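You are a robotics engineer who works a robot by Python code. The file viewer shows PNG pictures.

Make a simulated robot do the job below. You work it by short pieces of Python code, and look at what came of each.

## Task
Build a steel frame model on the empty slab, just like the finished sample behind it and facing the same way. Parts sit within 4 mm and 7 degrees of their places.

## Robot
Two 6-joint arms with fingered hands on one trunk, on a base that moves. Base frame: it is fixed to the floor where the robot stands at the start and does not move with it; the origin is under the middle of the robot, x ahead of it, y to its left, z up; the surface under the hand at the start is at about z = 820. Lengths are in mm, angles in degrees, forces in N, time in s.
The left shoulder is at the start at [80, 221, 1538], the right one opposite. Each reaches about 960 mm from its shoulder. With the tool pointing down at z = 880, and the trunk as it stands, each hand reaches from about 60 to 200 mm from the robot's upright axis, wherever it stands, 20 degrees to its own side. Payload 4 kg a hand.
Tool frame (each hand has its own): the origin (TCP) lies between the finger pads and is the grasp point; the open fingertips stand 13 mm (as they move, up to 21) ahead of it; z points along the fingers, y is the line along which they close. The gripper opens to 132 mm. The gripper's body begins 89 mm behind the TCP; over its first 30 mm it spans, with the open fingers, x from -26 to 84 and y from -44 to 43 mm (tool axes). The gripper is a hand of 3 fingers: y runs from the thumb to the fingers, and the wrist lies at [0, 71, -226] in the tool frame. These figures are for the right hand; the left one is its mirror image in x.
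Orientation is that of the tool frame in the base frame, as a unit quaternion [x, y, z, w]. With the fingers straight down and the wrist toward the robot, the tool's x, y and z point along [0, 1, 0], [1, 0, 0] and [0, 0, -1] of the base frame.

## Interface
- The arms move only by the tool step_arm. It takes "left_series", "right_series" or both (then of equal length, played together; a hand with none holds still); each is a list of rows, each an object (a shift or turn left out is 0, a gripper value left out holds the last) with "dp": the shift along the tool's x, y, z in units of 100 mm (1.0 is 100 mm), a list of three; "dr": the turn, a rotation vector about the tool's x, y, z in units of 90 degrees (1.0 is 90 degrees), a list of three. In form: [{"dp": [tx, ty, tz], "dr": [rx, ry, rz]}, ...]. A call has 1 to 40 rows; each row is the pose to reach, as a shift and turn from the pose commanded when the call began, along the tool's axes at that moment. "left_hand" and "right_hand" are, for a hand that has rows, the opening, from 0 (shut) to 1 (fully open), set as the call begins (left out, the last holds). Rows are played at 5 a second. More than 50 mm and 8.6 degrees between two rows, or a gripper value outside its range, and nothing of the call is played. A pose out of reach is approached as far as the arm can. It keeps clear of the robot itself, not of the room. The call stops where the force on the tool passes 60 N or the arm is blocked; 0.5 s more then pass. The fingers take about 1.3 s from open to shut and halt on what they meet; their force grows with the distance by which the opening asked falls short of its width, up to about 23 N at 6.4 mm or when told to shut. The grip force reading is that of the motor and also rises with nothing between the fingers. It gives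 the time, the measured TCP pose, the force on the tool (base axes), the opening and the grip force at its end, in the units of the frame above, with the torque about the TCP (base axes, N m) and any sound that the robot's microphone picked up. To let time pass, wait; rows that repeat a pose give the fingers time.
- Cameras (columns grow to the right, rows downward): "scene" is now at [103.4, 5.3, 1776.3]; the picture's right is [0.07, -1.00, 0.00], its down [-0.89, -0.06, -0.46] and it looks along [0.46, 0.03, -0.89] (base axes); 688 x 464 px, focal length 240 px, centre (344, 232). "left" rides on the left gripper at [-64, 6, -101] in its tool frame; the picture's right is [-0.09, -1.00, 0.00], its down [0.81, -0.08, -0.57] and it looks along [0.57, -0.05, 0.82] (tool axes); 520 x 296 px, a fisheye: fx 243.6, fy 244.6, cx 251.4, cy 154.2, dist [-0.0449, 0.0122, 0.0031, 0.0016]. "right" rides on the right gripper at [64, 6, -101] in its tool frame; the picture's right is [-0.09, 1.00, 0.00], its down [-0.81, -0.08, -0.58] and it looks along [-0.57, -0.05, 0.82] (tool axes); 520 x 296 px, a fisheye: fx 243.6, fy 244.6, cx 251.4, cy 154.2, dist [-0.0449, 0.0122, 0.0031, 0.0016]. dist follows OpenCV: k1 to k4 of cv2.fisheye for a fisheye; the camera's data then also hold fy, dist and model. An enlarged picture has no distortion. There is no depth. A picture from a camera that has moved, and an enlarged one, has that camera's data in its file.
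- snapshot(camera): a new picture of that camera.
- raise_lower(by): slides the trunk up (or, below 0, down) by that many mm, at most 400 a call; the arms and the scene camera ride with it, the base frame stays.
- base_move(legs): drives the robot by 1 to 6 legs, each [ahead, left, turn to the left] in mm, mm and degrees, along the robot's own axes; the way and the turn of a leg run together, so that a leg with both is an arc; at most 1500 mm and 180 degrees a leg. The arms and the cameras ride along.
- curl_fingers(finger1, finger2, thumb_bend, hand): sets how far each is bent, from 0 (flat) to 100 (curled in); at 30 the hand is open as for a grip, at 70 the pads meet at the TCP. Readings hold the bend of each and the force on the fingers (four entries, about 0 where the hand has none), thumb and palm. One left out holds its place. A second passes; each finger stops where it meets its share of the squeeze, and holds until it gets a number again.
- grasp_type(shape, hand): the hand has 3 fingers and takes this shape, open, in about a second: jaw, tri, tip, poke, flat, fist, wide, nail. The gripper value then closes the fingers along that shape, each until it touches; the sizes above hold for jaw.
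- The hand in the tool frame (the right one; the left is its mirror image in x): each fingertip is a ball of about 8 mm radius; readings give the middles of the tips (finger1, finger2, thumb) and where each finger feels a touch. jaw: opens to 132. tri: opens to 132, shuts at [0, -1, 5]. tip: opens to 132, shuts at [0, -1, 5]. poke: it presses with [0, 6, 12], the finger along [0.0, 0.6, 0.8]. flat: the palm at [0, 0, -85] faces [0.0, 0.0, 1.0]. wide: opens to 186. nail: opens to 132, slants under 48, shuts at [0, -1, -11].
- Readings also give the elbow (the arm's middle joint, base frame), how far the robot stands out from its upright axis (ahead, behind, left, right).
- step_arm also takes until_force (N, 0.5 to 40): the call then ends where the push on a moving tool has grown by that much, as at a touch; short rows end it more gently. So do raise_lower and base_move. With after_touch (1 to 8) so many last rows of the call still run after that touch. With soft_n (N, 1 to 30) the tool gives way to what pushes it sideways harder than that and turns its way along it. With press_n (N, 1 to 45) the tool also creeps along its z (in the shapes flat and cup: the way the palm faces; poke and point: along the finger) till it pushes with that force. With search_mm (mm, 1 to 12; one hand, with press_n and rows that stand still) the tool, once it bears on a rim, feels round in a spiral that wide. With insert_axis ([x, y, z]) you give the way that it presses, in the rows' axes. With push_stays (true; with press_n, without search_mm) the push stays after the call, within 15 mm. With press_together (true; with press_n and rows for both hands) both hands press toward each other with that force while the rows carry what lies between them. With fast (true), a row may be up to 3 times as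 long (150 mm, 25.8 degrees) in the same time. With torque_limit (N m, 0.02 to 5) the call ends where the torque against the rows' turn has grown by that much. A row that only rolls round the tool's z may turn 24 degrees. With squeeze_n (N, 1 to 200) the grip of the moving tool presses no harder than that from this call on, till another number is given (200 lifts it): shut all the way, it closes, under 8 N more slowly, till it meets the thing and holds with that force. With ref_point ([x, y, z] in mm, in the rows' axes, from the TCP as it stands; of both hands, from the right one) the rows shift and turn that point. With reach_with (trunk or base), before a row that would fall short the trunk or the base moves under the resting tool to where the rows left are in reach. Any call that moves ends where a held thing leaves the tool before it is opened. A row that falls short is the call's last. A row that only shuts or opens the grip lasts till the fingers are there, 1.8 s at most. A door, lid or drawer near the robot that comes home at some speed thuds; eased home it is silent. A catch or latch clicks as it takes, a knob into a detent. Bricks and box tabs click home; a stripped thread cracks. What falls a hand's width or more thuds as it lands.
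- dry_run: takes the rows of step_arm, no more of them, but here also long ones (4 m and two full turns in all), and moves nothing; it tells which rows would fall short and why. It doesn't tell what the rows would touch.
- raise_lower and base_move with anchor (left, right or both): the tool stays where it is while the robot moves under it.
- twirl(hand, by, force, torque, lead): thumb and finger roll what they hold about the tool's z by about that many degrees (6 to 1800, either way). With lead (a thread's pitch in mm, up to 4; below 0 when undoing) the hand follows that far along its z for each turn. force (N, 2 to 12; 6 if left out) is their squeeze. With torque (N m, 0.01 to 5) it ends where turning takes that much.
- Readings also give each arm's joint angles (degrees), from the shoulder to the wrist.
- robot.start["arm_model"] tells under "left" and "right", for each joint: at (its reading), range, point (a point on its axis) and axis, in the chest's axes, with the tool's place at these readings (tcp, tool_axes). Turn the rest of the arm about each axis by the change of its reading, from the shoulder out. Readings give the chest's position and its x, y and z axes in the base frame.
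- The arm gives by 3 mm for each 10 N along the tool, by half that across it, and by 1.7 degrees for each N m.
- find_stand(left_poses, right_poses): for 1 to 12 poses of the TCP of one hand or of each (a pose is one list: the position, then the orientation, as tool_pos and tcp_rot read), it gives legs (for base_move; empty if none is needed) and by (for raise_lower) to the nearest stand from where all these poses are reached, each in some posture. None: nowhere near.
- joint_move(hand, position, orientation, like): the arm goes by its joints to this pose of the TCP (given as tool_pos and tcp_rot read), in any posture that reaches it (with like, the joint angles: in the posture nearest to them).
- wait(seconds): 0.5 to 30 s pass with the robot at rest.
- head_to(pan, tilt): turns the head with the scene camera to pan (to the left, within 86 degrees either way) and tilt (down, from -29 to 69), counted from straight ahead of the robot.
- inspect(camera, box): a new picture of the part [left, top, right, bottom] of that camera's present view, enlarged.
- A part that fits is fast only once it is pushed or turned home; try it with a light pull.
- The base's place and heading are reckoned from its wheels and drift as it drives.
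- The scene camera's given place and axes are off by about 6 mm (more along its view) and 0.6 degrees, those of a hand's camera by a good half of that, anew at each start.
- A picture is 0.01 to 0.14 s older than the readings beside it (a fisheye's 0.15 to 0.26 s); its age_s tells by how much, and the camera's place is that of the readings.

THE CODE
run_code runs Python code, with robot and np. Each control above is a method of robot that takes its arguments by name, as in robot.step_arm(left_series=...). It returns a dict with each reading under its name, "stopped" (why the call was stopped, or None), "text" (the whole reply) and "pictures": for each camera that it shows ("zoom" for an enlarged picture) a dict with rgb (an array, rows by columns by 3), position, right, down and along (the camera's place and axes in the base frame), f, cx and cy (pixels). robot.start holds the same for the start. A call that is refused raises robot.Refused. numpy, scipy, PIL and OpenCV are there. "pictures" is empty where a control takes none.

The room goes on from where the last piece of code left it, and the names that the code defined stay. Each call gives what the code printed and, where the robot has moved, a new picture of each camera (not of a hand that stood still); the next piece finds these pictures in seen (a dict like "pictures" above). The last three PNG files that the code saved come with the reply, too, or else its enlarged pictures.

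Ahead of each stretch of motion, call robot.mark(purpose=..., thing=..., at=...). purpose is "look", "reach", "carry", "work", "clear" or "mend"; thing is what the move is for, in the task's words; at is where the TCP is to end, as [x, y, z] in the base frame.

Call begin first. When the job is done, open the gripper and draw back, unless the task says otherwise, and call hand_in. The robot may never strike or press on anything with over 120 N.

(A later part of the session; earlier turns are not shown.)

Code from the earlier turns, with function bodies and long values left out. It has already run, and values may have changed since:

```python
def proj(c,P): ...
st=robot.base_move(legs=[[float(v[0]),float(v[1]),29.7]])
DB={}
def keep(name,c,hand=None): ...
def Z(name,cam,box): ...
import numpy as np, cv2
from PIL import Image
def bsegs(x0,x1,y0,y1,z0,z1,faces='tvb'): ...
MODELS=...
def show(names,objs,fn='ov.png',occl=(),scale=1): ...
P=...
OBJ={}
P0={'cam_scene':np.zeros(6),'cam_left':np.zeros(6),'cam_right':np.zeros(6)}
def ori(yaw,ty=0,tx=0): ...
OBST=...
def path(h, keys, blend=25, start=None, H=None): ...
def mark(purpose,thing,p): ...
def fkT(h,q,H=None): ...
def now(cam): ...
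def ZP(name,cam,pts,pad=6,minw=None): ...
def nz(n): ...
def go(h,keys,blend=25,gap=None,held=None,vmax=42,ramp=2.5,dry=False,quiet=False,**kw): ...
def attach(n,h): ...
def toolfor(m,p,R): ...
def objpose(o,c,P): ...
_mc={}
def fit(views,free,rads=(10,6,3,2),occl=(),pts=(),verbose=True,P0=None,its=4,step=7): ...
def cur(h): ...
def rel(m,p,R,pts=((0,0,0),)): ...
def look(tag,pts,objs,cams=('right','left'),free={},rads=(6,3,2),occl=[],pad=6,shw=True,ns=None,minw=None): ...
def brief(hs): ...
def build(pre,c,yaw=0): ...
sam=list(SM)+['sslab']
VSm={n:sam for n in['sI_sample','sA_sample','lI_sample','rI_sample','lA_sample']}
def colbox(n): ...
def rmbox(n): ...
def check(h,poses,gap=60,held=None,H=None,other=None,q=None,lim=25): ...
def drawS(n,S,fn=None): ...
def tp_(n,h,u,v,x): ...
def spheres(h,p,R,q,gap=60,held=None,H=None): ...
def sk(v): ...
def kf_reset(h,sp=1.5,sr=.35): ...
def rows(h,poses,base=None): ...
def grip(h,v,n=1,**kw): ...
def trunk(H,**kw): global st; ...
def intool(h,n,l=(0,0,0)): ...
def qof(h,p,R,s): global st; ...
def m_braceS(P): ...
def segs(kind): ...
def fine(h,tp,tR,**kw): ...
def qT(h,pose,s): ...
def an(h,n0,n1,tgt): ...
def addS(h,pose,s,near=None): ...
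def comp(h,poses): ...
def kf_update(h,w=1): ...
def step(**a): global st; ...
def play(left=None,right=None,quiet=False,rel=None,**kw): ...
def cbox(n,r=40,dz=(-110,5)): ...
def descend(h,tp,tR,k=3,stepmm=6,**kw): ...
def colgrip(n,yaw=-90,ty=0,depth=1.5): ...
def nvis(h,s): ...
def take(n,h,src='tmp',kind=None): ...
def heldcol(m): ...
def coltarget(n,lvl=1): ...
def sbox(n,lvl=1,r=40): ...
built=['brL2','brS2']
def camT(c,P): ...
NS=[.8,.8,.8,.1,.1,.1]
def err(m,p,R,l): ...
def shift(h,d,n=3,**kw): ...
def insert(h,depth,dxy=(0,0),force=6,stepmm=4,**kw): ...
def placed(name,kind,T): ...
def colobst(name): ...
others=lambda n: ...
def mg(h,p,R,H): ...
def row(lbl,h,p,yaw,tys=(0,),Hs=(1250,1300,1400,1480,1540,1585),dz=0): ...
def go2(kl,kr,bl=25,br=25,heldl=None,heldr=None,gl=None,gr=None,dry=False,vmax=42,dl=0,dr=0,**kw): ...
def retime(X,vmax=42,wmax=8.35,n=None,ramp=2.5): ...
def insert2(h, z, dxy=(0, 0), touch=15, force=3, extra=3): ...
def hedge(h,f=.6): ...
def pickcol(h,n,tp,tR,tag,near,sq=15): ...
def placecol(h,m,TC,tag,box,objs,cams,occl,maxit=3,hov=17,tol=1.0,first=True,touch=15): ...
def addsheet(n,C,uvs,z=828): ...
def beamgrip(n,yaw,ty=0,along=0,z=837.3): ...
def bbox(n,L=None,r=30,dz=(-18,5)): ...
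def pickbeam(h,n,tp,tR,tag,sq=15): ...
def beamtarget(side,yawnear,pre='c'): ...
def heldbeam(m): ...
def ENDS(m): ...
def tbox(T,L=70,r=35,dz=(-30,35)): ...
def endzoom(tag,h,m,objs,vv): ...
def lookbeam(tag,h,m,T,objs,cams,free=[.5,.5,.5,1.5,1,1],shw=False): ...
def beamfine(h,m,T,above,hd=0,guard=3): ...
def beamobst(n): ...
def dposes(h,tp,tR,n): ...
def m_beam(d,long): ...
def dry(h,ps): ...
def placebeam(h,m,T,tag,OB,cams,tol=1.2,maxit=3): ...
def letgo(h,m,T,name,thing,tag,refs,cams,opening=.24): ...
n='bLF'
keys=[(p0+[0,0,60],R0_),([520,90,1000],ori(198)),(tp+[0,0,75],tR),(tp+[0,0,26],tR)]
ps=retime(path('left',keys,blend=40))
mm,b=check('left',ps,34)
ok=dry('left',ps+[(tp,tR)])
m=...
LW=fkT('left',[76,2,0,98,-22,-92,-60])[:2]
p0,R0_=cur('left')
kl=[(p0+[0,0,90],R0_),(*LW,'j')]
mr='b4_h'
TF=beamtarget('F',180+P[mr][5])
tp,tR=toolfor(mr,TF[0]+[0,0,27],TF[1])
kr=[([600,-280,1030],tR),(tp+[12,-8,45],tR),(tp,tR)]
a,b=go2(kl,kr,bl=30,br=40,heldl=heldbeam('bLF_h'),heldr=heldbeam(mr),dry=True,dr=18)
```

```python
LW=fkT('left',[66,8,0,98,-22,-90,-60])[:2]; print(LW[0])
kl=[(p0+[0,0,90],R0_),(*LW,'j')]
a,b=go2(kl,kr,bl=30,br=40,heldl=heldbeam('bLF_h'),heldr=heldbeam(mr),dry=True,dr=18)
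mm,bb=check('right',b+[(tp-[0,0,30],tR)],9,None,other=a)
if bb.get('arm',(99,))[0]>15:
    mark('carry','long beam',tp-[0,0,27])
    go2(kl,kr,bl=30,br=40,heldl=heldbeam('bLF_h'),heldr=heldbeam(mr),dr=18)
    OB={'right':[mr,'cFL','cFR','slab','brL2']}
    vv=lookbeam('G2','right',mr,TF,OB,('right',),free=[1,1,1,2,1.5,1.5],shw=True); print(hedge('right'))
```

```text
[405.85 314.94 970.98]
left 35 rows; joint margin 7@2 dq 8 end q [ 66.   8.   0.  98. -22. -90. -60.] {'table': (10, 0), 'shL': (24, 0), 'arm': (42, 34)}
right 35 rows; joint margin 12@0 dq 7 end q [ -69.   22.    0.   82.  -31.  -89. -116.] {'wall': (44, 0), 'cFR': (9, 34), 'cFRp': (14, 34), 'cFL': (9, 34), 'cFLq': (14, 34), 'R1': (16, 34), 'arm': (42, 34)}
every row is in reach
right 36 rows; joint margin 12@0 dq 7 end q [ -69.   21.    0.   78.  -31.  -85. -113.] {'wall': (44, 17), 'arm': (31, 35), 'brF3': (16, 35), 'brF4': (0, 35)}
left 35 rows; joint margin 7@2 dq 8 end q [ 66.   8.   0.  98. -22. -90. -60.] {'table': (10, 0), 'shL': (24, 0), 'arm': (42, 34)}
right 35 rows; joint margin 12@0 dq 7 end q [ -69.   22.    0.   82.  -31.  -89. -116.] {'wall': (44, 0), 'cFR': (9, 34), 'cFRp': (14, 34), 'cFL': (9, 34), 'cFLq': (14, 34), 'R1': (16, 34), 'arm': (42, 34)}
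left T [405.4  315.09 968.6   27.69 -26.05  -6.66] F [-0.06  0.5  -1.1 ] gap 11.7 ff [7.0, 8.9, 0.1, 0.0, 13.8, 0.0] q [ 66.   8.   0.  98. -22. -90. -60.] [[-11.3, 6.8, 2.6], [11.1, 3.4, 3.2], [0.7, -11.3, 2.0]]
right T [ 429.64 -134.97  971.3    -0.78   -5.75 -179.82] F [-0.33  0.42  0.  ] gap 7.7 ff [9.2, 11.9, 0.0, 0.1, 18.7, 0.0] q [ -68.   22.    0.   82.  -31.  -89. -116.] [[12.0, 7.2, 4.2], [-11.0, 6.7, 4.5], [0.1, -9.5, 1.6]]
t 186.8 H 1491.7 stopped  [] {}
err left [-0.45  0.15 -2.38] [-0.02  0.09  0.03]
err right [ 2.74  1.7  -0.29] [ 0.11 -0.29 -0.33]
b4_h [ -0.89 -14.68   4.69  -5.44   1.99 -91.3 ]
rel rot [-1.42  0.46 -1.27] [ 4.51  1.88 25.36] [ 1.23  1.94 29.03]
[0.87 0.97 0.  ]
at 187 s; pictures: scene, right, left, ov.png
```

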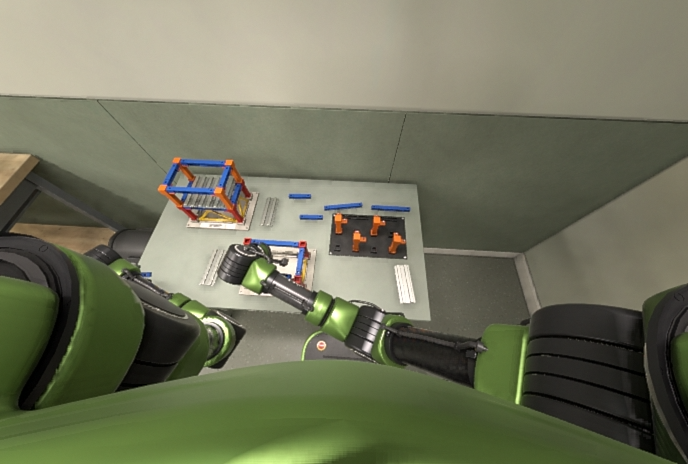

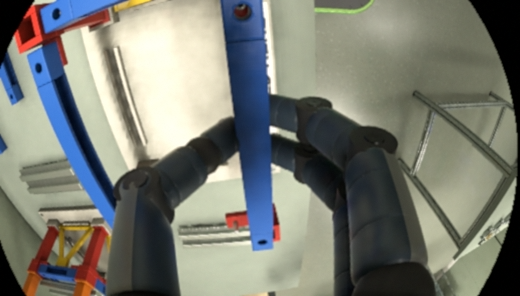

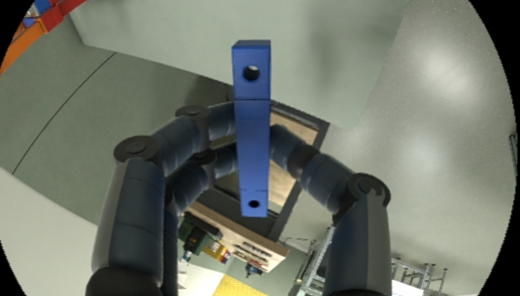

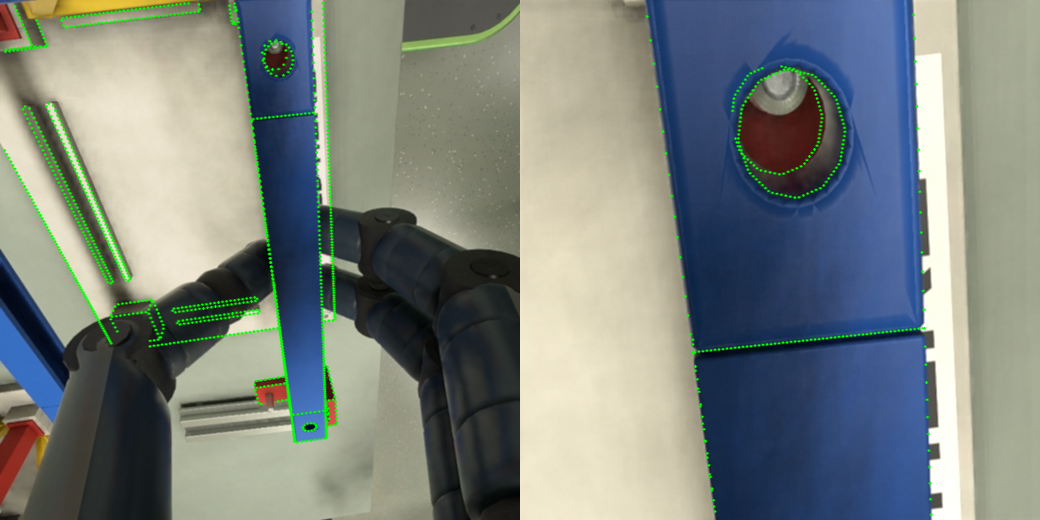

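```python
mark('work','long beam',toolfor(mr,*TF)[0])
ok=placebeam('right',mr,TF,'H2',OB,('right',)); print(ok)
if ok: letgo('right',mr,TF,'F1','long beam','I2',['cFL'],('right',))
```

```text
b4_h [ -0.91 -14.66   4.81  -4.99   2.04 -91.31]
rel rot [-0.11  0.55  0.29] [-2.57  1.66 13.33] [-1.83  1.67 13.6 ]
right 2 rows; joint margin 29@0 dq 0 end q [ -68.   20.    0.   83.  -31.  -86. -115.] {'brF4': (15, 0), 'arm': (36, 1)}
b4_h [ -0.9  -14.68   4.71  -4.85   1.97 -91.31]
rel rot [-0.07  0.34 -0.18] [ 0.32  1.01 14.01] [-0.14  1.01 14.2 ]
right T [ 429.72 -136.63  946.2    -1.96   -4.93 -178.75] F [-0.17  0.1  -0.2 ] gap 7.3 ff [9.7, 12.6, 0.0, 0.1, 19.6, 0.0] q [ -68.   20.    0.   80.  -31.  -84. -114.] [[12.5, 7.5, 4.1], [-11.6, 7.0, 3.9], [-0.3, -9.1, 3.7]]
t 191.9 H 1491.6 stopped stopped in row 8 (right hand): the force on the tool changed by as much as was asked; the commanded pose now l [] {}
b4_h [ -0.82 -14.65   4.7   -5.18   1.8  -91.31]
rel rot [ 0.14 -0.21 -0.26] [1.62 0.01 0.89] [0.96 0.   0.54]
True
right T [ 429.49 -136.84  946.3    -2.16   -5.04 -178.74] F [-0.17  0.1   0.1 ] gap 31.6 ff [0.0, 0.1, 0.1, 0.0, 0.1, 0.0] q [ -68.   20.    0.   80.  -31.  -84. -114.] 
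t 193.1 H 1491.7 stopped  [] {}
[[11.4, 23.6, 4.7], [-11.9, 24.1, 5.2], [-0.4, -24.9, 3.7]]
rI2/F1 278/291 0.10; rI2/cFL 46/55 0.24; rI2/slab 308/365 0.23
n_right_193.1 [-1.12 -0.03 -1.32 -0.07  0.04  0.06] +- [0.19 0.19 0.17 0.07 0.07 0.05]
F1 [ 428.61 -122.37  949.67   -1.33   -0.37   90.17] +- [0.2  0.2  0.29 0.26 0.21 0.06]
cFL [427.15 -21.67 952.14   0.05   0.01   0.93] +- [0.26 0.37 0.18 0.44 0.41 0.72]
rel rot [ 0.38 -1.32 -0.17] [ 1.48 -0.28  0.73] [ 1.05 -0.28 -0.24]
at 193 s; pictures: scene, right, ov.png
```

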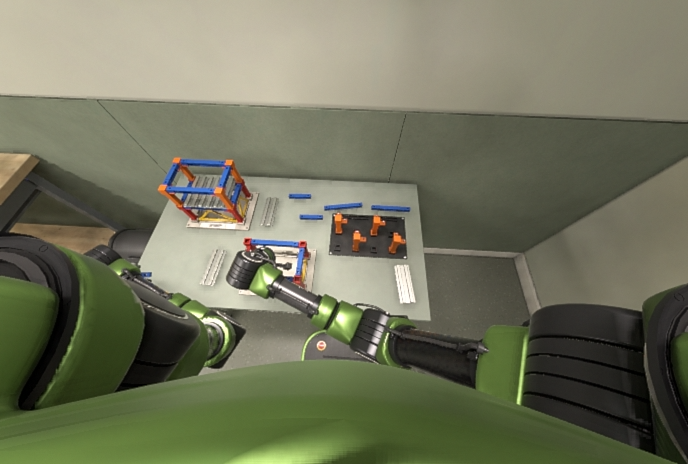

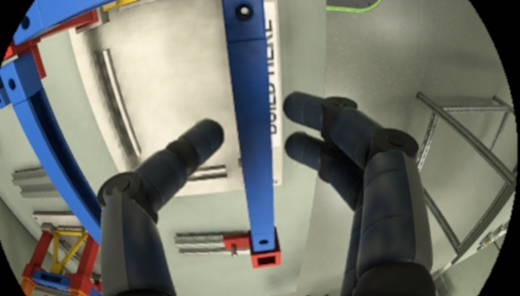

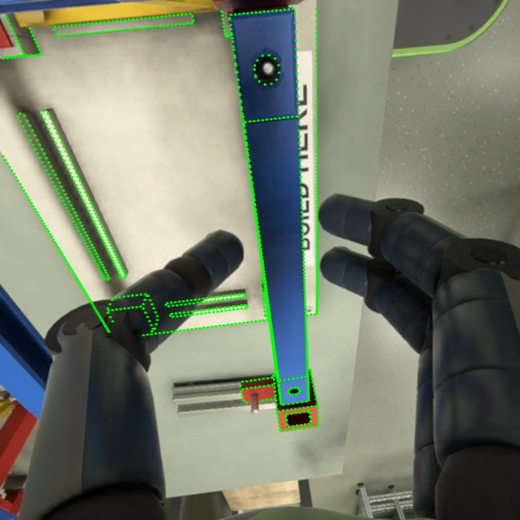

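```python
def crop(n,pts,scale=4,pad=15):
    c=DB[n]; uv=proj(camT(c,P),np.array(pts)); lo=np.maximum(0,uv.min(0)-pad).astype(int); hi=(uv.max(0)+pad).astype(int)
    return np.array(Image.fromarray(c['rgb'][lo[1]:hi[1],lo[0]:hi[0]]).resize((int((min(hi[0],c['rgb'].shape[1])-lo[0])*scale),int((min(hi[1],c['rgb'].shape[0])-lo[1])*scale)),Image.BICUBIC))
def hcat(ims,fn):
    h=max(i.shape[0] for i in ims); Image.fromarray(np.hstack([np.pad(i,((0,h-i.shape[0]),(0,4),(0,0))) for i in ims])).save(fn)
def shpts(n,xs): p,R=objpose(n,dict(st=st),P); return [p+R@np.array([x,y,z],float) for x in xs for y in(-30,30) for z in(-8,9)]
ZP('s_shB','scene',shpts('shB',(-75,75))); ZP('r_shL','right',shpts('shL',(40,78)),pad=3,minw=40); ZP('r_shB','right',shpts('shB',(-78,-40)),pad=3,minw=40)
hcat([crop('s_shB',shpts('shB',(-76,-55)),5),crop('lw' ,shpts('shB',(55,76)),1) if False else DB['r_shB']['rgb'],DB['r_shL']['rgb']],'ov.png')
```

```text
at 193 s; pictures: ov.png
```

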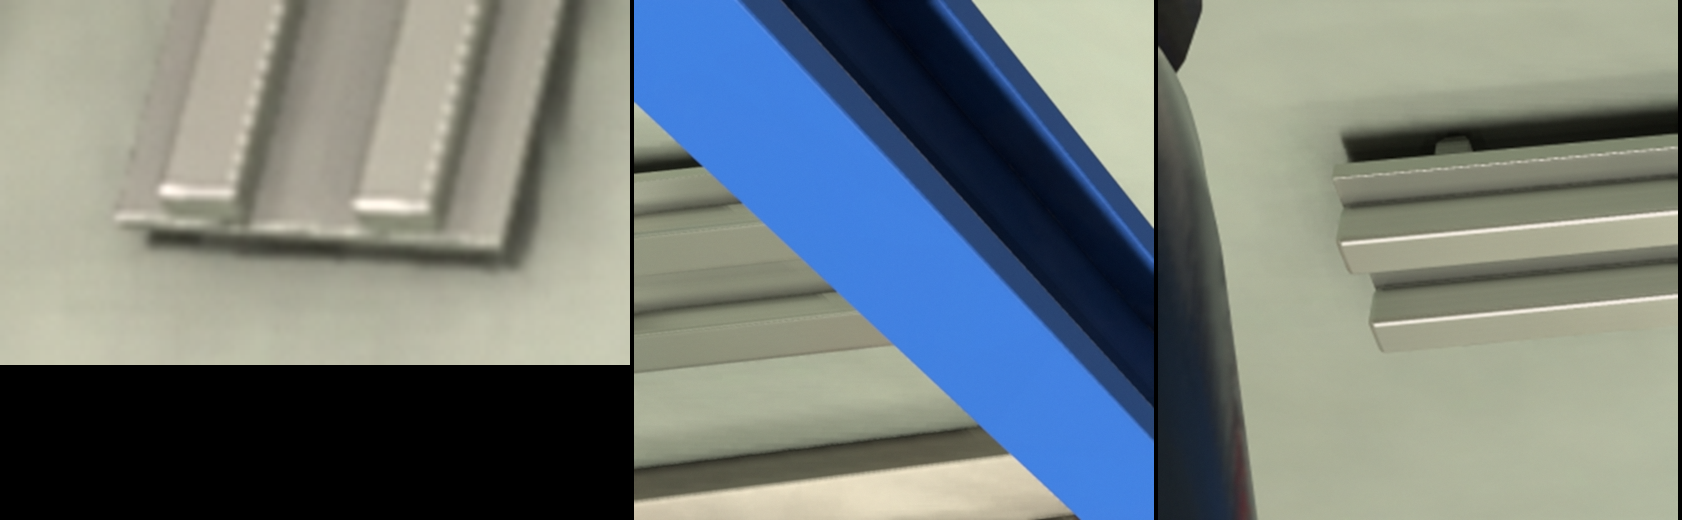

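```python
import glob
import inspect
np.set_printoptions(suppress=True,linewidth=200)
for k,v in P.items():
    if not k.startswith('n_'): print(k,OBJ.get(k,''),np.array2string(np.array(v),precision=1))
print({k:tuple(np.round(v).astype(int).tolist()) for k,v in OBST.items()}); print(built, list(DB)[-30:])
```

```text
cam_scene  [ 1.2  2.8 -2.6  0.4 -0.   0.1]
cam_left  [ 0.5  0.9 -4.  -0.   0.2  0.3]
cam_right  [-1.3  3.8  0.3 -0.1 -0.3  0.3]
dcol  [ 11.9   7.4  25.5  20.1  33.9   7.9   8.7 100.9   3.2   7.   13. ]
dbeam  [11.7  8.  17.4  3.3 39.1  1.9]
dslab  [ 65.  100.1  14.9   7.4  16.3  99.9 135.   10.4  59.9  34.8   4.7   8.4   8.1]
dbrace  [12.9  3.9 16.  95.  49.1  4.   9.6  7.2 16.   7.8  3.2  2.9]
rF1 ('red', None) [ 603.1 -341.6  944.     0.     0.     0.1]
oF2 ('ora', None) [ 603.3 -415.7  938.9    0.     0.     0. ]
rF3 ('red', None) [ 603.4 -489.9  938.9    0.     0.     0.1]
oF4 ('ora', None) [ 603.3 -563.9  939.9    0.     0.     0.6]
oB1 ('ora', None) [ 678.1 -341.4  940.5    0.     0.    -0. ]
rB2 ('red', None) [ 678.3 -415.5  938.7    0.     0.     0.1]
oB3 ('ora', None) [ 678.5 -489.6  938.6    0.     0.     0.1]
rB4 ('red', None) [ 678.6 -563.7  938.5    0.     0.     0.1]
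slab ('slab', None) [ 492.6 -121.7  848.     0.     0.     0.1]
b3 ('bL', None) [ 808.  -352.3  838.     0.     0.    99.7]
b5 ('bL', None) [ 810.6 -565.1  838.     0.     0.    89.7]
b4 ('bL', None) [ 873.2 -438.7  838.     0.     0.    88.7]
b2 ('bS', None) [ 743.6 -216.   836.     0.     0.    92.1]
lb2 ('bS', None) [ 852.2 -149.8  836.     0.     0.    92.7]
lb1 ('bL', None) [902.7 -55.  836.    0.    0.   88.9]
bRF ('bS', None) [ 451.2 -402.9  836.     0.     0.   107.9]
brL ('brL', None) [ 755.4 -406.3  921.5    0.     0.    90.1]
brS ('brS', None) [ 755.6 -556.4  921.5   -0.     0.1   90.1]
zg  [837.9 944.  921.7]
brL_h ('brL', 'right') [  1.2  -3.1   4.3  -2.7   0.5 -92.2]
brL2 ('brL', None) [ 427.  -120.5  929.5   -0.     0.1   90. ]
dsheet  [73.3 28.1  2.  13.9  5.4  7.7]
sslab ('slab', None) [762.8 177.7 848.    0.    0.    0. ]
SrFL ('red', None) [698.2 277.8 952.    0.    0.    0. ]
SoFL ('ora', None) [ 698.8  278.8 1054.8    0.     0.     0. ]
SrFR ('red', None) [698.2  77.9 952.3   0.    0.   90. ]
SoFR ('ora', None) [ 698.1   77.9 1055.8    0.     0.    90. ]
SrBL ('red', None) [828.7 277.8 951.4   0.    0.  -90. ]
SoBL ('ora', None) [ 828.6  278.4 1055.3    0.     0.   -90. ]
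SrBR ('red', None) [827.9  77.9 952.2   0.    0.  180. ]
SoBR ('ora', None) [ 827.9   77.7 1056.1    0.     0.   180. ]
SF1 ('bL', None) [698.3 178.  949.7   0.    0.   90. ]
SB1 ('bL', None) [829.2 178.7 949.3   0.    0.   90. ]
SL1 ('bS', None) [763.8 278.8 948.7   0.    0.    0. ]
SR1 ('bS', None) [762.9  77.7 950.2   0.    0.    0. ]
SF2 ('bL', None) [ 699.9  180.  1051.1    0.     0.    90. ]
SB2 ('bL', None) [ 831.4  180.8 1049.8    0.     0.    90. ]
SL2 ('bS', None) [ 763.9  278.9 1052.7    0.     0.     0. ]
SR2 ('bS', None) [ 763.2   77.9 1053.8    0.     0.     0. ]
SbrF ('brL', None) [697.9 177.5 929.4   0.    0.   90. ]
SbrR ('brS', None) [763.1  77.9 929.2   0.    0.    0. ]
SshL ('sheet', None) [764.2 233.2 950.5   0.    0.    0. ]
SshM ('sheet', None) [763.8 178.6 950.7   0.    0.    0. ]
SshR ('sheet', None) [764.2 124.5 950.4   0.    0.    0. ]
shR ('sheet', None) [ 472.6 -608.9  825.8    0.     0.     7. ]
shB ('sheet', None) [761.1 -26.2 830.    0.    0.   -0.6]
shL ('sheet', None) [492.6 142.  829.3   0.    0.   -3.3]
bLF ('bS', None) [494.  235.2 838.    0.    0.  147.3]
brS_h ('brS', 'right') [ -1.   -0.7   2.9  -4.2  -1.6 -90.2]
dbrS  [ 4. 14.  7.]
brS2 ('brS', None) [ 492.  -221.7  929.6    0.1    0.1   -0.1]
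tmp ('red', None) [ 678.4 -416.3  944.1    0.7   -0.1    0.1]
rF3_h ('redp', 'right') [-0.5  0.7  4.3  2.  -0.2 90.8]
cFR ('red', None) [ 428.1 -222.4  952.1    0.1    0.1   89.8]
rB4_h ('red', 'right') [-1.2  1.5  5.   0.2  0.8 90.6]
cFL ('red', None) [427.2 -21.7 952.1   0.    0.    0.9]
rF1_h ('red', 'left') [-0.4  0.1  3.1 -0.7 -0.5 90.2]
cBR ('red', None) [ 557.5 -222.1  952.2    0.1    0.  -180. ]
rB2_h ('red', 'left') [ 0.2  0.9  2.9  1.  -0.7 90.2]
cBL ('red', None) [556.9 -21.2 952.1   0.1   0.  -89.8]
bRF_h ('bS', 'left') [ 0.5  0.9  4.4  6.1  1.  92.2]
R1 ('bS', None) [ 492.3 -221.5  949.5   -0.    -0.5 -180.2]
lb1_h ('bL', 'left') [  0.7  12.6   4.8  -5.4   0.  -91.2]
b4_h ('bL', 'right') [ -0.8 -14.7   4.7  -5.2   1.8 -91.3]
B1 ('bL', None) [ 557.8 -121.3  949.7    0.1    0.2   89.9]
bLF_h ('bS', 'left') [ -1.8   1.8   4.9  -4.2  -1.  -83.1]
F1 ('bL', None) [ 428.6 -122.4  949.7   -1.3   -0.4   90.2]
{'table': (340, 975, -700, 420, 0, 820), 'wall': (972, 1200, -2000, 2000, 0, 3000), 'sample': (680, 850, 70, 305, 800, 1056), 'slab': (410, 575, -240, -5, 800, 850), 'oF2': (591, 615, -429, -405, 800, 944), 'oF2b': (603, 637, -425, -409, 918, 924), 'oF2c': (595, 611, -451, -417, 918, 924), 'oF2p': (626, 632, -420, -414, 918, 935), 'oF2q': (600, 606, -446, -440, 918, 935), 'oF4': (591, 615, -577, -553, 800, 944), 'oF4b': (603, 637, -573, -557, 918, 924), 'oF4c': (595, 611, -599, -565, 918, 924), 'oF4p': (626, 632, -568, -562, 918, 935), 'oF4q': (600, 606, -594, -588, 918, 935), 'oB1': (666, 690, -354, -330, 800, 944), 'oB1b': (678, 712, -350, -334, 918, 924), 'oB1c': (670, 686, -376, -342, 918, 924), 'oB1p': (701, 707, -345, -339, 918, 935), 'oB1q': (675, 681, -371, -365, 918, 935), 'oB3': (666, 690, -502, -478, 800, 944), 'oB3b': (678, 712, -498, -482, 918, 924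), 'oB3c': (670, 686, -524, -490, 918, 924), 'oB3p': (701, 707, -493, -487, 918, 935), 'oB3q': (675, 681, -519, -513, 918, 935), 'brF0': (423, 433, -206, -38, 800, 855), 'brR0': (444, 542, -227, -217, 800, 855), 'brF1': (423, 433, -189, -55, 800, 874), 'brR1': (453, 532, -227, -217, 800, 874), 'brF2': (423, 433, -173, -72, 800, 893), 'brR2': (463, 522, -227, -217, 800, 893), 'brF3': (423, 433, -158, -87, 800, 912), 'brR3': (472, 513, -227, -217, 800, 912), 'brF4': (423, 433, -143, -101, 800, 930), 'brR4': (478, 507, -227, -217, 800, 930), 'cFR': (416, 440, -235, -210, 848, 952), 'cFRb': (420, 436, -223, -189, 926, 932), 'cFRc': (428, 462, -231, -215, 926, 932), 'cFRp': (425, 431, -200, -194, 926, 943), 'cFRq': (451, 457, -226, -220, 926, 943), 'cFL': (415, 439, -34, -9, 848, 952), 'cFLb': (427, 461, -30, -13, 926, 932), 'cFLc': (419, 435, -56, -21, 926, 932), 'cFLp': (450, 456, -24, -18, 926, 943), 'cFLq': (424, 430, -51, -44, 926, 943), 'cBR': (546, 570, -234, -210, 848, 952), 'cBRb': (524, 558, -230, -214, 926, 932), 'cBRc': (549, 566, -222, -188, 926, 932), 'cBRp': (529, 535, -225, -219, 926, 943), 'cBRq': (554, 560, -199, -193, 926, 943), 'cBL': (545, 569, -33, -9, 848, 952), 'cBLb': (549, 565, -55, -21, 926, 932), 'cBLc': (523, 557, -29, -13, 926, 932), 'cBLp': (554, 560, -50, -44, 926, 943), 'cBLq': (528, 534, -24, -18, 926, 943), 'R1': (441, 543, -230, -213, 932, 950), 'B1': (550, 566, -207, -35, 932, 950), 'shL': (418, 567, 110, 174, 800, 838), 'F1': (420, 437, -208, -36, 931, 950)}
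['brL2', 'brS2', 'cFR', 'cFL', 'cBR', 'cBL', 'R1', 'B1', 'F1'] ['lAe1', 'lB0', 'sB0', 'lB0e0', 'lB0e1', 'lBi', 'sBi', 'lBie0', 'lBie1', 'lC', 'sC', 'lD', 'lE', 'lEg', 'rG2', 'rG2e0', 'rG2e1', 'rH20', 'rH20e0', 'rH20e1', 'rH21', 'rH21e0', 'rH21e1', 'rH2i', 'rH2ie0', 'rH2ie1', 'rI2', 's_shB', 'r_shL', 'r_shB']
at 193 s; pictures: none, as the robot has not moved
```

```python
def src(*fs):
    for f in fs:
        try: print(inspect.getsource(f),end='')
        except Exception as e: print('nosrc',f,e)
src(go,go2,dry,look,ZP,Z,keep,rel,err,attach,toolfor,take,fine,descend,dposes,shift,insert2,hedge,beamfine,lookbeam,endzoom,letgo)
```

```text
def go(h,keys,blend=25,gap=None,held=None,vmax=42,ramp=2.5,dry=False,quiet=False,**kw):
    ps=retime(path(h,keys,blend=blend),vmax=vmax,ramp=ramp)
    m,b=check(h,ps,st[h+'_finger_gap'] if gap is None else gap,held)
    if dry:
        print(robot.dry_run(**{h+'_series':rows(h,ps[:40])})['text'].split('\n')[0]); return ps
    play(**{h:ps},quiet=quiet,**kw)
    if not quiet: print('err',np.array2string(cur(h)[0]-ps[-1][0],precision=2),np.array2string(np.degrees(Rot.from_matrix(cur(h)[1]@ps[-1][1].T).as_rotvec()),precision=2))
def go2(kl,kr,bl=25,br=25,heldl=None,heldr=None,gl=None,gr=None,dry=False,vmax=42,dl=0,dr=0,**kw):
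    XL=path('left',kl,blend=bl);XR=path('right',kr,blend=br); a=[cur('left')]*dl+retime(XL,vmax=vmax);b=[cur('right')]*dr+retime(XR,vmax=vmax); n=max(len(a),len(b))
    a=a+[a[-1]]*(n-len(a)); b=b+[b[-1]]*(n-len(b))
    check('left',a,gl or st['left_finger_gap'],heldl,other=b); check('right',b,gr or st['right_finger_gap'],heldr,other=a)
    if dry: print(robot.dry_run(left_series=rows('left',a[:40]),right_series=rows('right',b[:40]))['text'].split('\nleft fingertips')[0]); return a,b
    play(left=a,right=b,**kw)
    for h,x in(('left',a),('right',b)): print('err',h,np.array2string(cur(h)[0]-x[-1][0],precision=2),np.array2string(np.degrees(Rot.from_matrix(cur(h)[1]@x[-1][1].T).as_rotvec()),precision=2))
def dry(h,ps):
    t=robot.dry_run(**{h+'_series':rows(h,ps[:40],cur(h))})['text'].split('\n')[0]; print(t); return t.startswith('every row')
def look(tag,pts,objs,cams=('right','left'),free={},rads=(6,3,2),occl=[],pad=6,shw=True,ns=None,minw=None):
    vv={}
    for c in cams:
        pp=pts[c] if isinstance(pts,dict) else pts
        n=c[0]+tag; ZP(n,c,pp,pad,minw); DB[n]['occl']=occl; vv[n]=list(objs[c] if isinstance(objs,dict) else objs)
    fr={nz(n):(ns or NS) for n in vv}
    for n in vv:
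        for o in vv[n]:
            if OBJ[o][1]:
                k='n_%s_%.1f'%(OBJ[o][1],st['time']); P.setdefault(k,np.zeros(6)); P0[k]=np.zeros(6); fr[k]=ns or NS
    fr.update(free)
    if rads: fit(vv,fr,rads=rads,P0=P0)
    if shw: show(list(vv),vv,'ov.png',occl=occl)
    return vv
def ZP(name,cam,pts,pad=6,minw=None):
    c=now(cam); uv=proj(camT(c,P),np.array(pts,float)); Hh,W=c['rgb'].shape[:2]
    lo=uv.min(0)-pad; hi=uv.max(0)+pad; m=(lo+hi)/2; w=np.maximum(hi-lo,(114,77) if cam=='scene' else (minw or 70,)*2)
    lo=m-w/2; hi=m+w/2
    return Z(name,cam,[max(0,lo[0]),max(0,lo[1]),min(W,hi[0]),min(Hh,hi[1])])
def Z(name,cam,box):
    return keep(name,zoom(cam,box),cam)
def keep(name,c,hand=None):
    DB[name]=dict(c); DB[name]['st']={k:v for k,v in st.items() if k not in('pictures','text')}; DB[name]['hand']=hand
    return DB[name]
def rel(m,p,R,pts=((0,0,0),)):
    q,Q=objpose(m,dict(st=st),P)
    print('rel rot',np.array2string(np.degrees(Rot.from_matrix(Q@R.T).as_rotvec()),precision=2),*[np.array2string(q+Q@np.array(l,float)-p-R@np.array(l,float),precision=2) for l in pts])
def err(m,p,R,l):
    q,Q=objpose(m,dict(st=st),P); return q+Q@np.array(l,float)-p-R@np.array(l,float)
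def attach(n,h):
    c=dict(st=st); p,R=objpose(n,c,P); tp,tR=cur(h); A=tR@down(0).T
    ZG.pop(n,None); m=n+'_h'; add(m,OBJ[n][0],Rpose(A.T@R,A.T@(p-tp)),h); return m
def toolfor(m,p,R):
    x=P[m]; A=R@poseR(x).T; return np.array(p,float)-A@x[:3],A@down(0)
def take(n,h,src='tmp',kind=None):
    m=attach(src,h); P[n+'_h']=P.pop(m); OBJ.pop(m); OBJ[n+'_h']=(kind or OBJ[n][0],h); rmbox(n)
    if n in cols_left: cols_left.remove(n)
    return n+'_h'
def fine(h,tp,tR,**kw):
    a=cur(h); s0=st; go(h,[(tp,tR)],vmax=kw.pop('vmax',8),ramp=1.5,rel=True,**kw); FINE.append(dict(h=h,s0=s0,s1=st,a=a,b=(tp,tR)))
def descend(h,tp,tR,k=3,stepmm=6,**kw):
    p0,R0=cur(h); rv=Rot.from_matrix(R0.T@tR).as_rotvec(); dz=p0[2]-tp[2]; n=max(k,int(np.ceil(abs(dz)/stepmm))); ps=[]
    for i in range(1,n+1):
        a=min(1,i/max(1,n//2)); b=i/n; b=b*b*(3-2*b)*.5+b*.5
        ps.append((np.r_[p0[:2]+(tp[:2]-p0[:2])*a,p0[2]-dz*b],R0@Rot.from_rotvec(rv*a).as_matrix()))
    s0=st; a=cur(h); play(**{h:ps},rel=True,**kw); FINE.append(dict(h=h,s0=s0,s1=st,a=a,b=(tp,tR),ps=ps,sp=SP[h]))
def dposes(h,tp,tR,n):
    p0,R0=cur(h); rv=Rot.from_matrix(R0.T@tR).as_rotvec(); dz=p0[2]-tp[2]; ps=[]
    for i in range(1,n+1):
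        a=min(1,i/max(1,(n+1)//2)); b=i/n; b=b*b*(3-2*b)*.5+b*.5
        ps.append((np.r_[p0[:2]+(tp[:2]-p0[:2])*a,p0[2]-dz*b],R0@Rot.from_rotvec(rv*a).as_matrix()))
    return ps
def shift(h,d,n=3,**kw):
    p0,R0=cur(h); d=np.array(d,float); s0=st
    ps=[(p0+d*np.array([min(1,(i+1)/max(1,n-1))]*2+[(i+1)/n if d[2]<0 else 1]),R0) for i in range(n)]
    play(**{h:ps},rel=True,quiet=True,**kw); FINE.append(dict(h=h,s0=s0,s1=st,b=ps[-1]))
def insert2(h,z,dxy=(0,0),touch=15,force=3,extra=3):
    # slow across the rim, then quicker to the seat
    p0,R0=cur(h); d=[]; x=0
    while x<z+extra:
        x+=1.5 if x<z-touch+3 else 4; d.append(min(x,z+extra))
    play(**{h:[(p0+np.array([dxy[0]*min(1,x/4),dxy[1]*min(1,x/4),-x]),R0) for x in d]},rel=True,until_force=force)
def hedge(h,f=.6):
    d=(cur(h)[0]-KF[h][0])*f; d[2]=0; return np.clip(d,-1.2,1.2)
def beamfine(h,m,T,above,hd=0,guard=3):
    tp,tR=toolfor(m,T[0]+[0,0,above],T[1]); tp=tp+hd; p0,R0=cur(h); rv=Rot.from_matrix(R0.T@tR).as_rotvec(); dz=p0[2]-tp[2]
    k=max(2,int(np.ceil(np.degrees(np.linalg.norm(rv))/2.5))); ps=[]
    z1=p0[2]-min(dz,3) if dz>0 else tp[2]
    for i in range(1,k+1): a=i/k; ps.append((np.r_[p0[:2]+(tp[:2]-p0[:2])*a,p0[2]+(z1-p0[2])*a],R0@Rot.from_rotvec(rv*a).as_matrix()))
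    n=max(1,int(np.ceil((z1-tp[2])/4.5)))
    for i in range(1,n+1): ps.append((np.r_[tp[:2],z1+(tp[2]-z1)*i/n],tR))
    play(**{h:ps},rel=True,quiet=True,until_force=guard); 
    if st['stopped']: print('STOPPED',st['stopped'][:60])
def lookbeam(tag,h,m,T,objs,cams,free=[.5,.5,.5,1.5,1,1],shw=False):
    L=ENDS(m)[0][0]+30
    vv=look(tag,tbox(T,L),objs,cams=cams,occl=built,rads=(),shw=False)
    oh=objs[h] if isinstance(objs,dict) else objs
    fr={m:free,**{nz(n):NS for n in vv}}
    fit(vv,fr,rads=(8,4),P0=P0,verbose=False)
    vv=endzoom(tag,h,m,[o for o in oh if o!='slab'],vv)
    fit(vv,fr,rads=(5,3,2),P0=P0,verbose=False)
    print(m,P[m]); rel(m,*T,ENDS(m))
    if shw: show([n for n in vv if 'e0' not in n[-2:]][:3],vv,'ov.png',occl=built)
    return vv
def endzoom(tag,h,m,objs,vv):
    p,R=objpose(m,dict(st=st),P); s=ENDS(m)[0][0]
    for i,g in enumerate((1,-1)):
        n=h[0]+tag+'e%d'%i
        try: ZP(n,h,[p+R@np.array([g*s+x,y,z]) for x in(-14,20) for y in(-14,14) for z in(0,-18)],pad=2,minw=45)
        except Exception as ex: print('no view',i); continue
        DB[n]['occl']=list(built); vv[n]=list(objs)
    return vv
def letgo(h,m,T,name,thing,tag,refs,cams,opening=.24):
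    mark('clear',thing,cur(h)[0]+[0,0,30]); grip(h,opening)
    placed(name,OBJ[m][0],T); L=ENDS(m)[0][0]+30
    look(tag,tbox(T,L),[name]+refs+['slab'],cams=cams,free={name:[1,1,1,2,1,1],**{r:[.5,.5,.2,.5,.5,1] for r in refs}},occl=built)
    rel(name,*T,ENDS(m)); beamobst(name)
at 193 s; pictures: none, as the robot has not moved
```

```python
brief(['left','right'])
for c in('scene','left','right'):
    Image.fromarray(now(c)['rgb']).resize((1032,696) if c=='scene' else (1040,592),Image.BICUBIC).save('n_%s.png'%c)
```

```text
left T [405.23 315.19 968.6   27.69 -26.05  -6.66] F [ 0.43 -1.05 -0.3 ] gap 11.9 ff [6.8, 9.0, 0.0, 0.0, 14.3, 0.0] q [ 66.   8.   0.  98. -22. -90. -60.] [[-12.2, 6.8, 2.7], [11.1, 3.2, 2.5], [-0.6, -10.8, 2.0]]
right T [ 428.37 -136.87  944.98   -2.09   -5.08 -178.69] F [-0.17  0.1   0.1 ] gap 31.6 ff [0.0, 0.1, 0.1, 0.0, 0.1, 0.0] q [ -68.   20.    0.   80.  -31.  -84. -114.] 
t 193.1 H 1491.7 stopped  [] {}
at 193 s; pictures: n_scene.png, n_left.png, n_right.png
```

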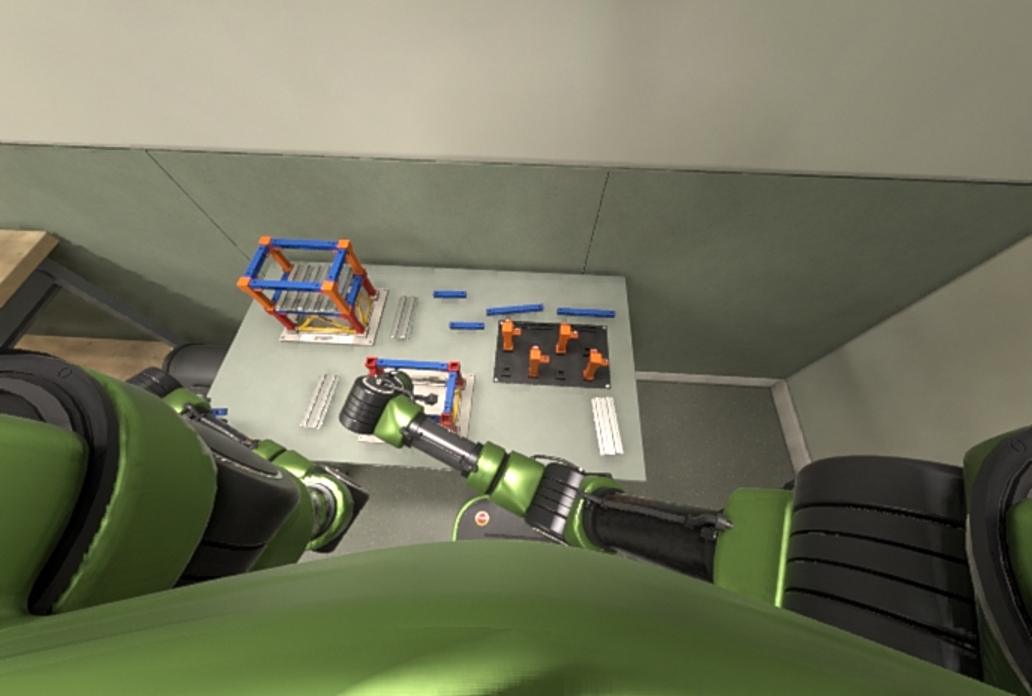

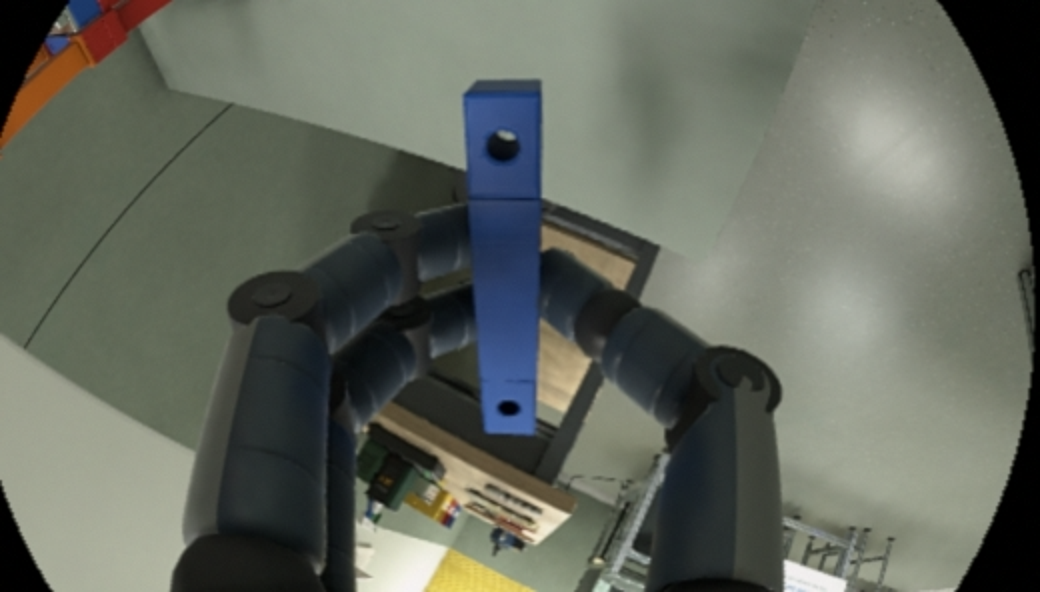

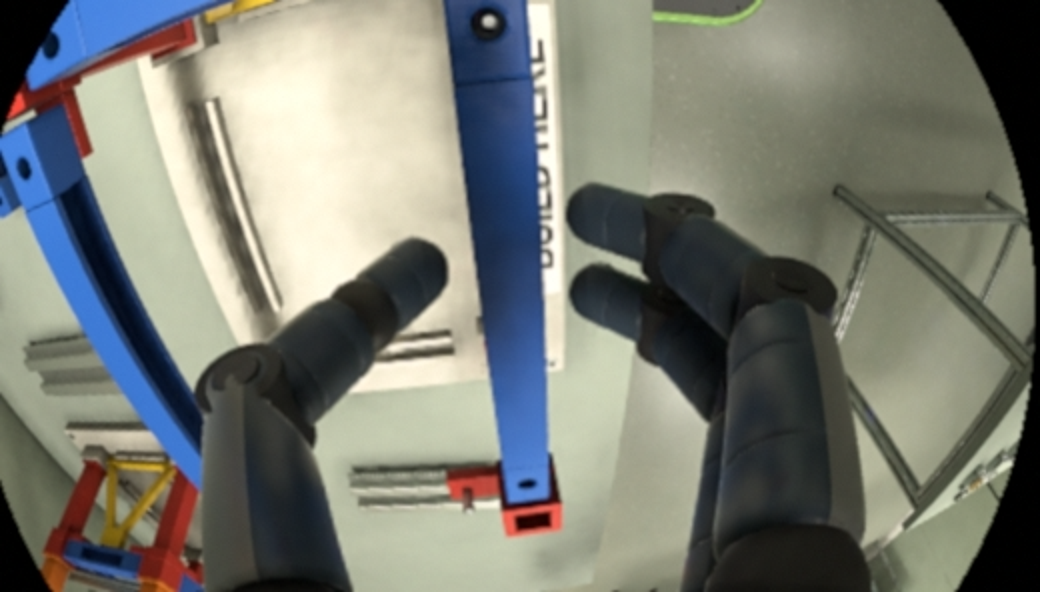

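```python
ims=[]
for n in('shR','shL','shB'):
    ZP('s2_'+n,'scene',shpts(n,(-80,80)),pad=4); ims.append(crop('s2_'+n,shpts(n,(-80,80)),scale=2,pad=10))
hcat(ims,'a.png')
ZP('s2_sam','scene',[np.array([762.8+x,177.7+y,z]) for x in(-90,90) for y in(-120,120) for z in(930,1060)],pad=2)
Image.fromarray(DB['s2_sam']['rgb']).resize((1376,928),Image.BICUBIC).save('b.png')
print([k for k in DB if 'sh' in k or 'sam' in k])
```

```text
['sA_sample', 'lA_sample', 'sI_sample', 'rI_sample', 'lI_sample', 'rI_sh', 'sh0', 'shi', 'sh2', 'lp_sh', 's_shB', 'r_shL', 'r_shB', 's2_shR', 's2_shL', 's2_shB', 's2_sam']
at 193 s; pictures: a.png, b.png
```

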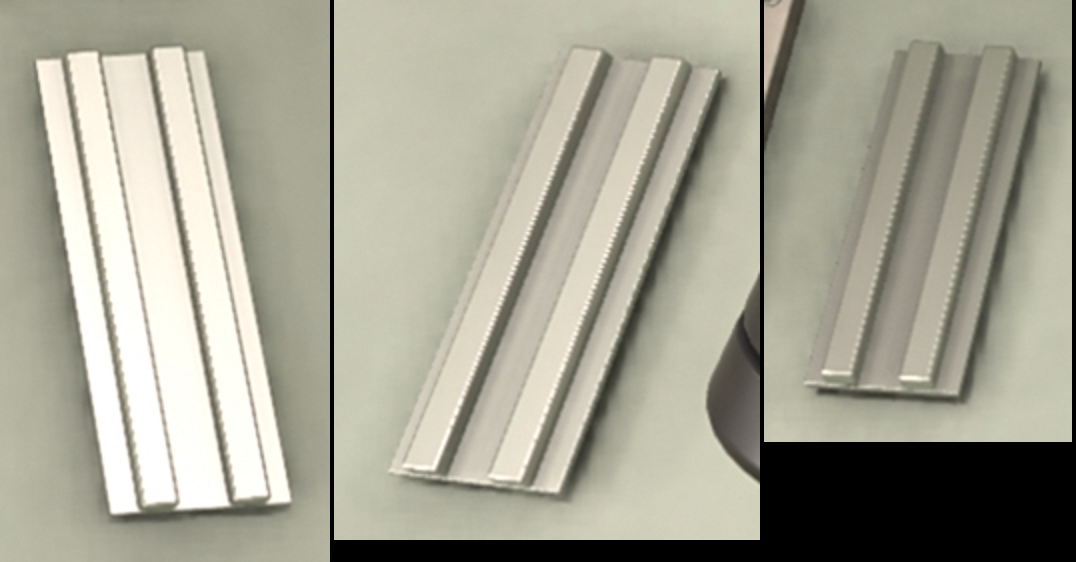

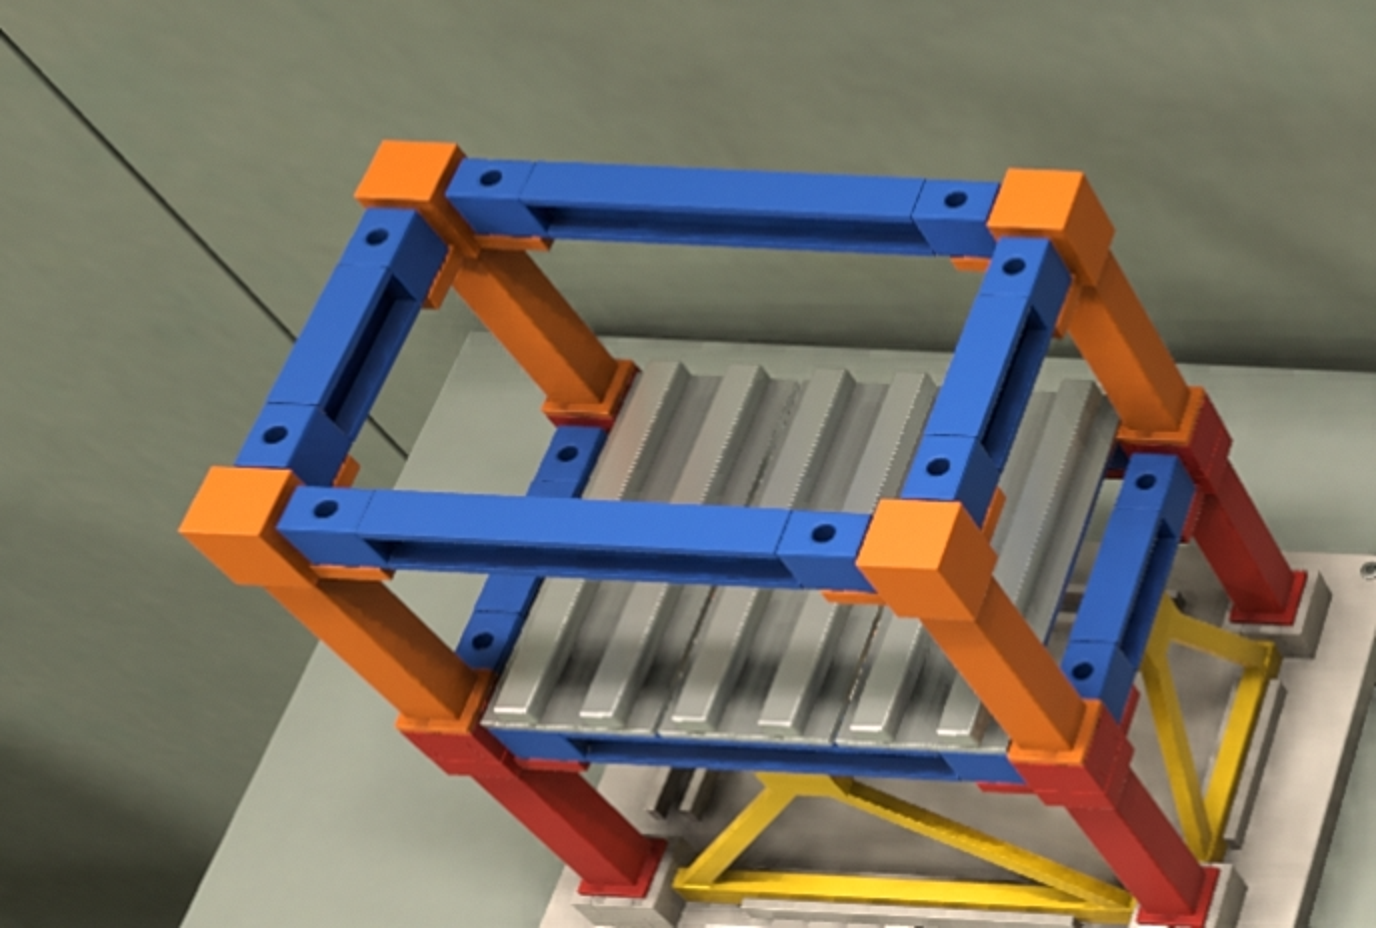

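```python
print(VSm.keys(), sam)
def m_sheet(d):
    L,W,t,rc,rw,rh=d[:6]; e=d[6] if len(d)>6 else 2
    B=[(-L,L,-W,W,-t,0)]+[(-L+e,L-e,g*rc-rw,g*rc+rw,0,rh) for g in(1,-1)]
    S=bsegs(*B[0],'t')+bsegs(*B[1],'tvb')+bsegs(*B[2],'tvb')
    return S,B
print(MODELS['sheet'])
MODELS['sheet']=lambda P:m_sheet(P['dsheet'])
P['dsheet']=np.r_[P['dsheet'][:6],2.]; _mc.clear()
for n,y in(('SshL',57.5),('SshM',0),('SshR',-57.5)): P[n][:]=[763.5,178+y,951.7,0,0,0]; P0.pop(n,None)
P0.pop('dsheet',None)
DB['s2_sam']['occl']=sam
vv={'s2_sam':sam}
fit(vv,{nz('s2_sam'):NS},rads=(8,4,2),P0=P0)
show(['s2_sam'],vv,'ov.png',occl=sam,scale=2)
```

```text
dict_keys(['sI_sample', 'sA_sample', 'lI_sample', 'rI_sample', 'lA_sample']) ['SrFL', 'SoFL', 'SrFR', 'SoFR', 'SrBL', 'SoBL', 'SrBR', 'SoBR', 'SF1', 'SB1', 'SL1', 'SR1', 'SF2', 'SB2', 'SL2', 'SR2', 'SbrF', 'SbrR', 'SshL', 'SshM', 'SshR', 'sslab']
<function <lambda> at 0x7fd23e08c5e0>
s2_sam 0.37
n_scene_193.1 [ 0.87  0.55 -0.92 -0.02  0.04 -0.1 ] +- [0.38 0.34 0.31 0.02 0.02 0.02]
at 193 s; pictures: ov.png
```

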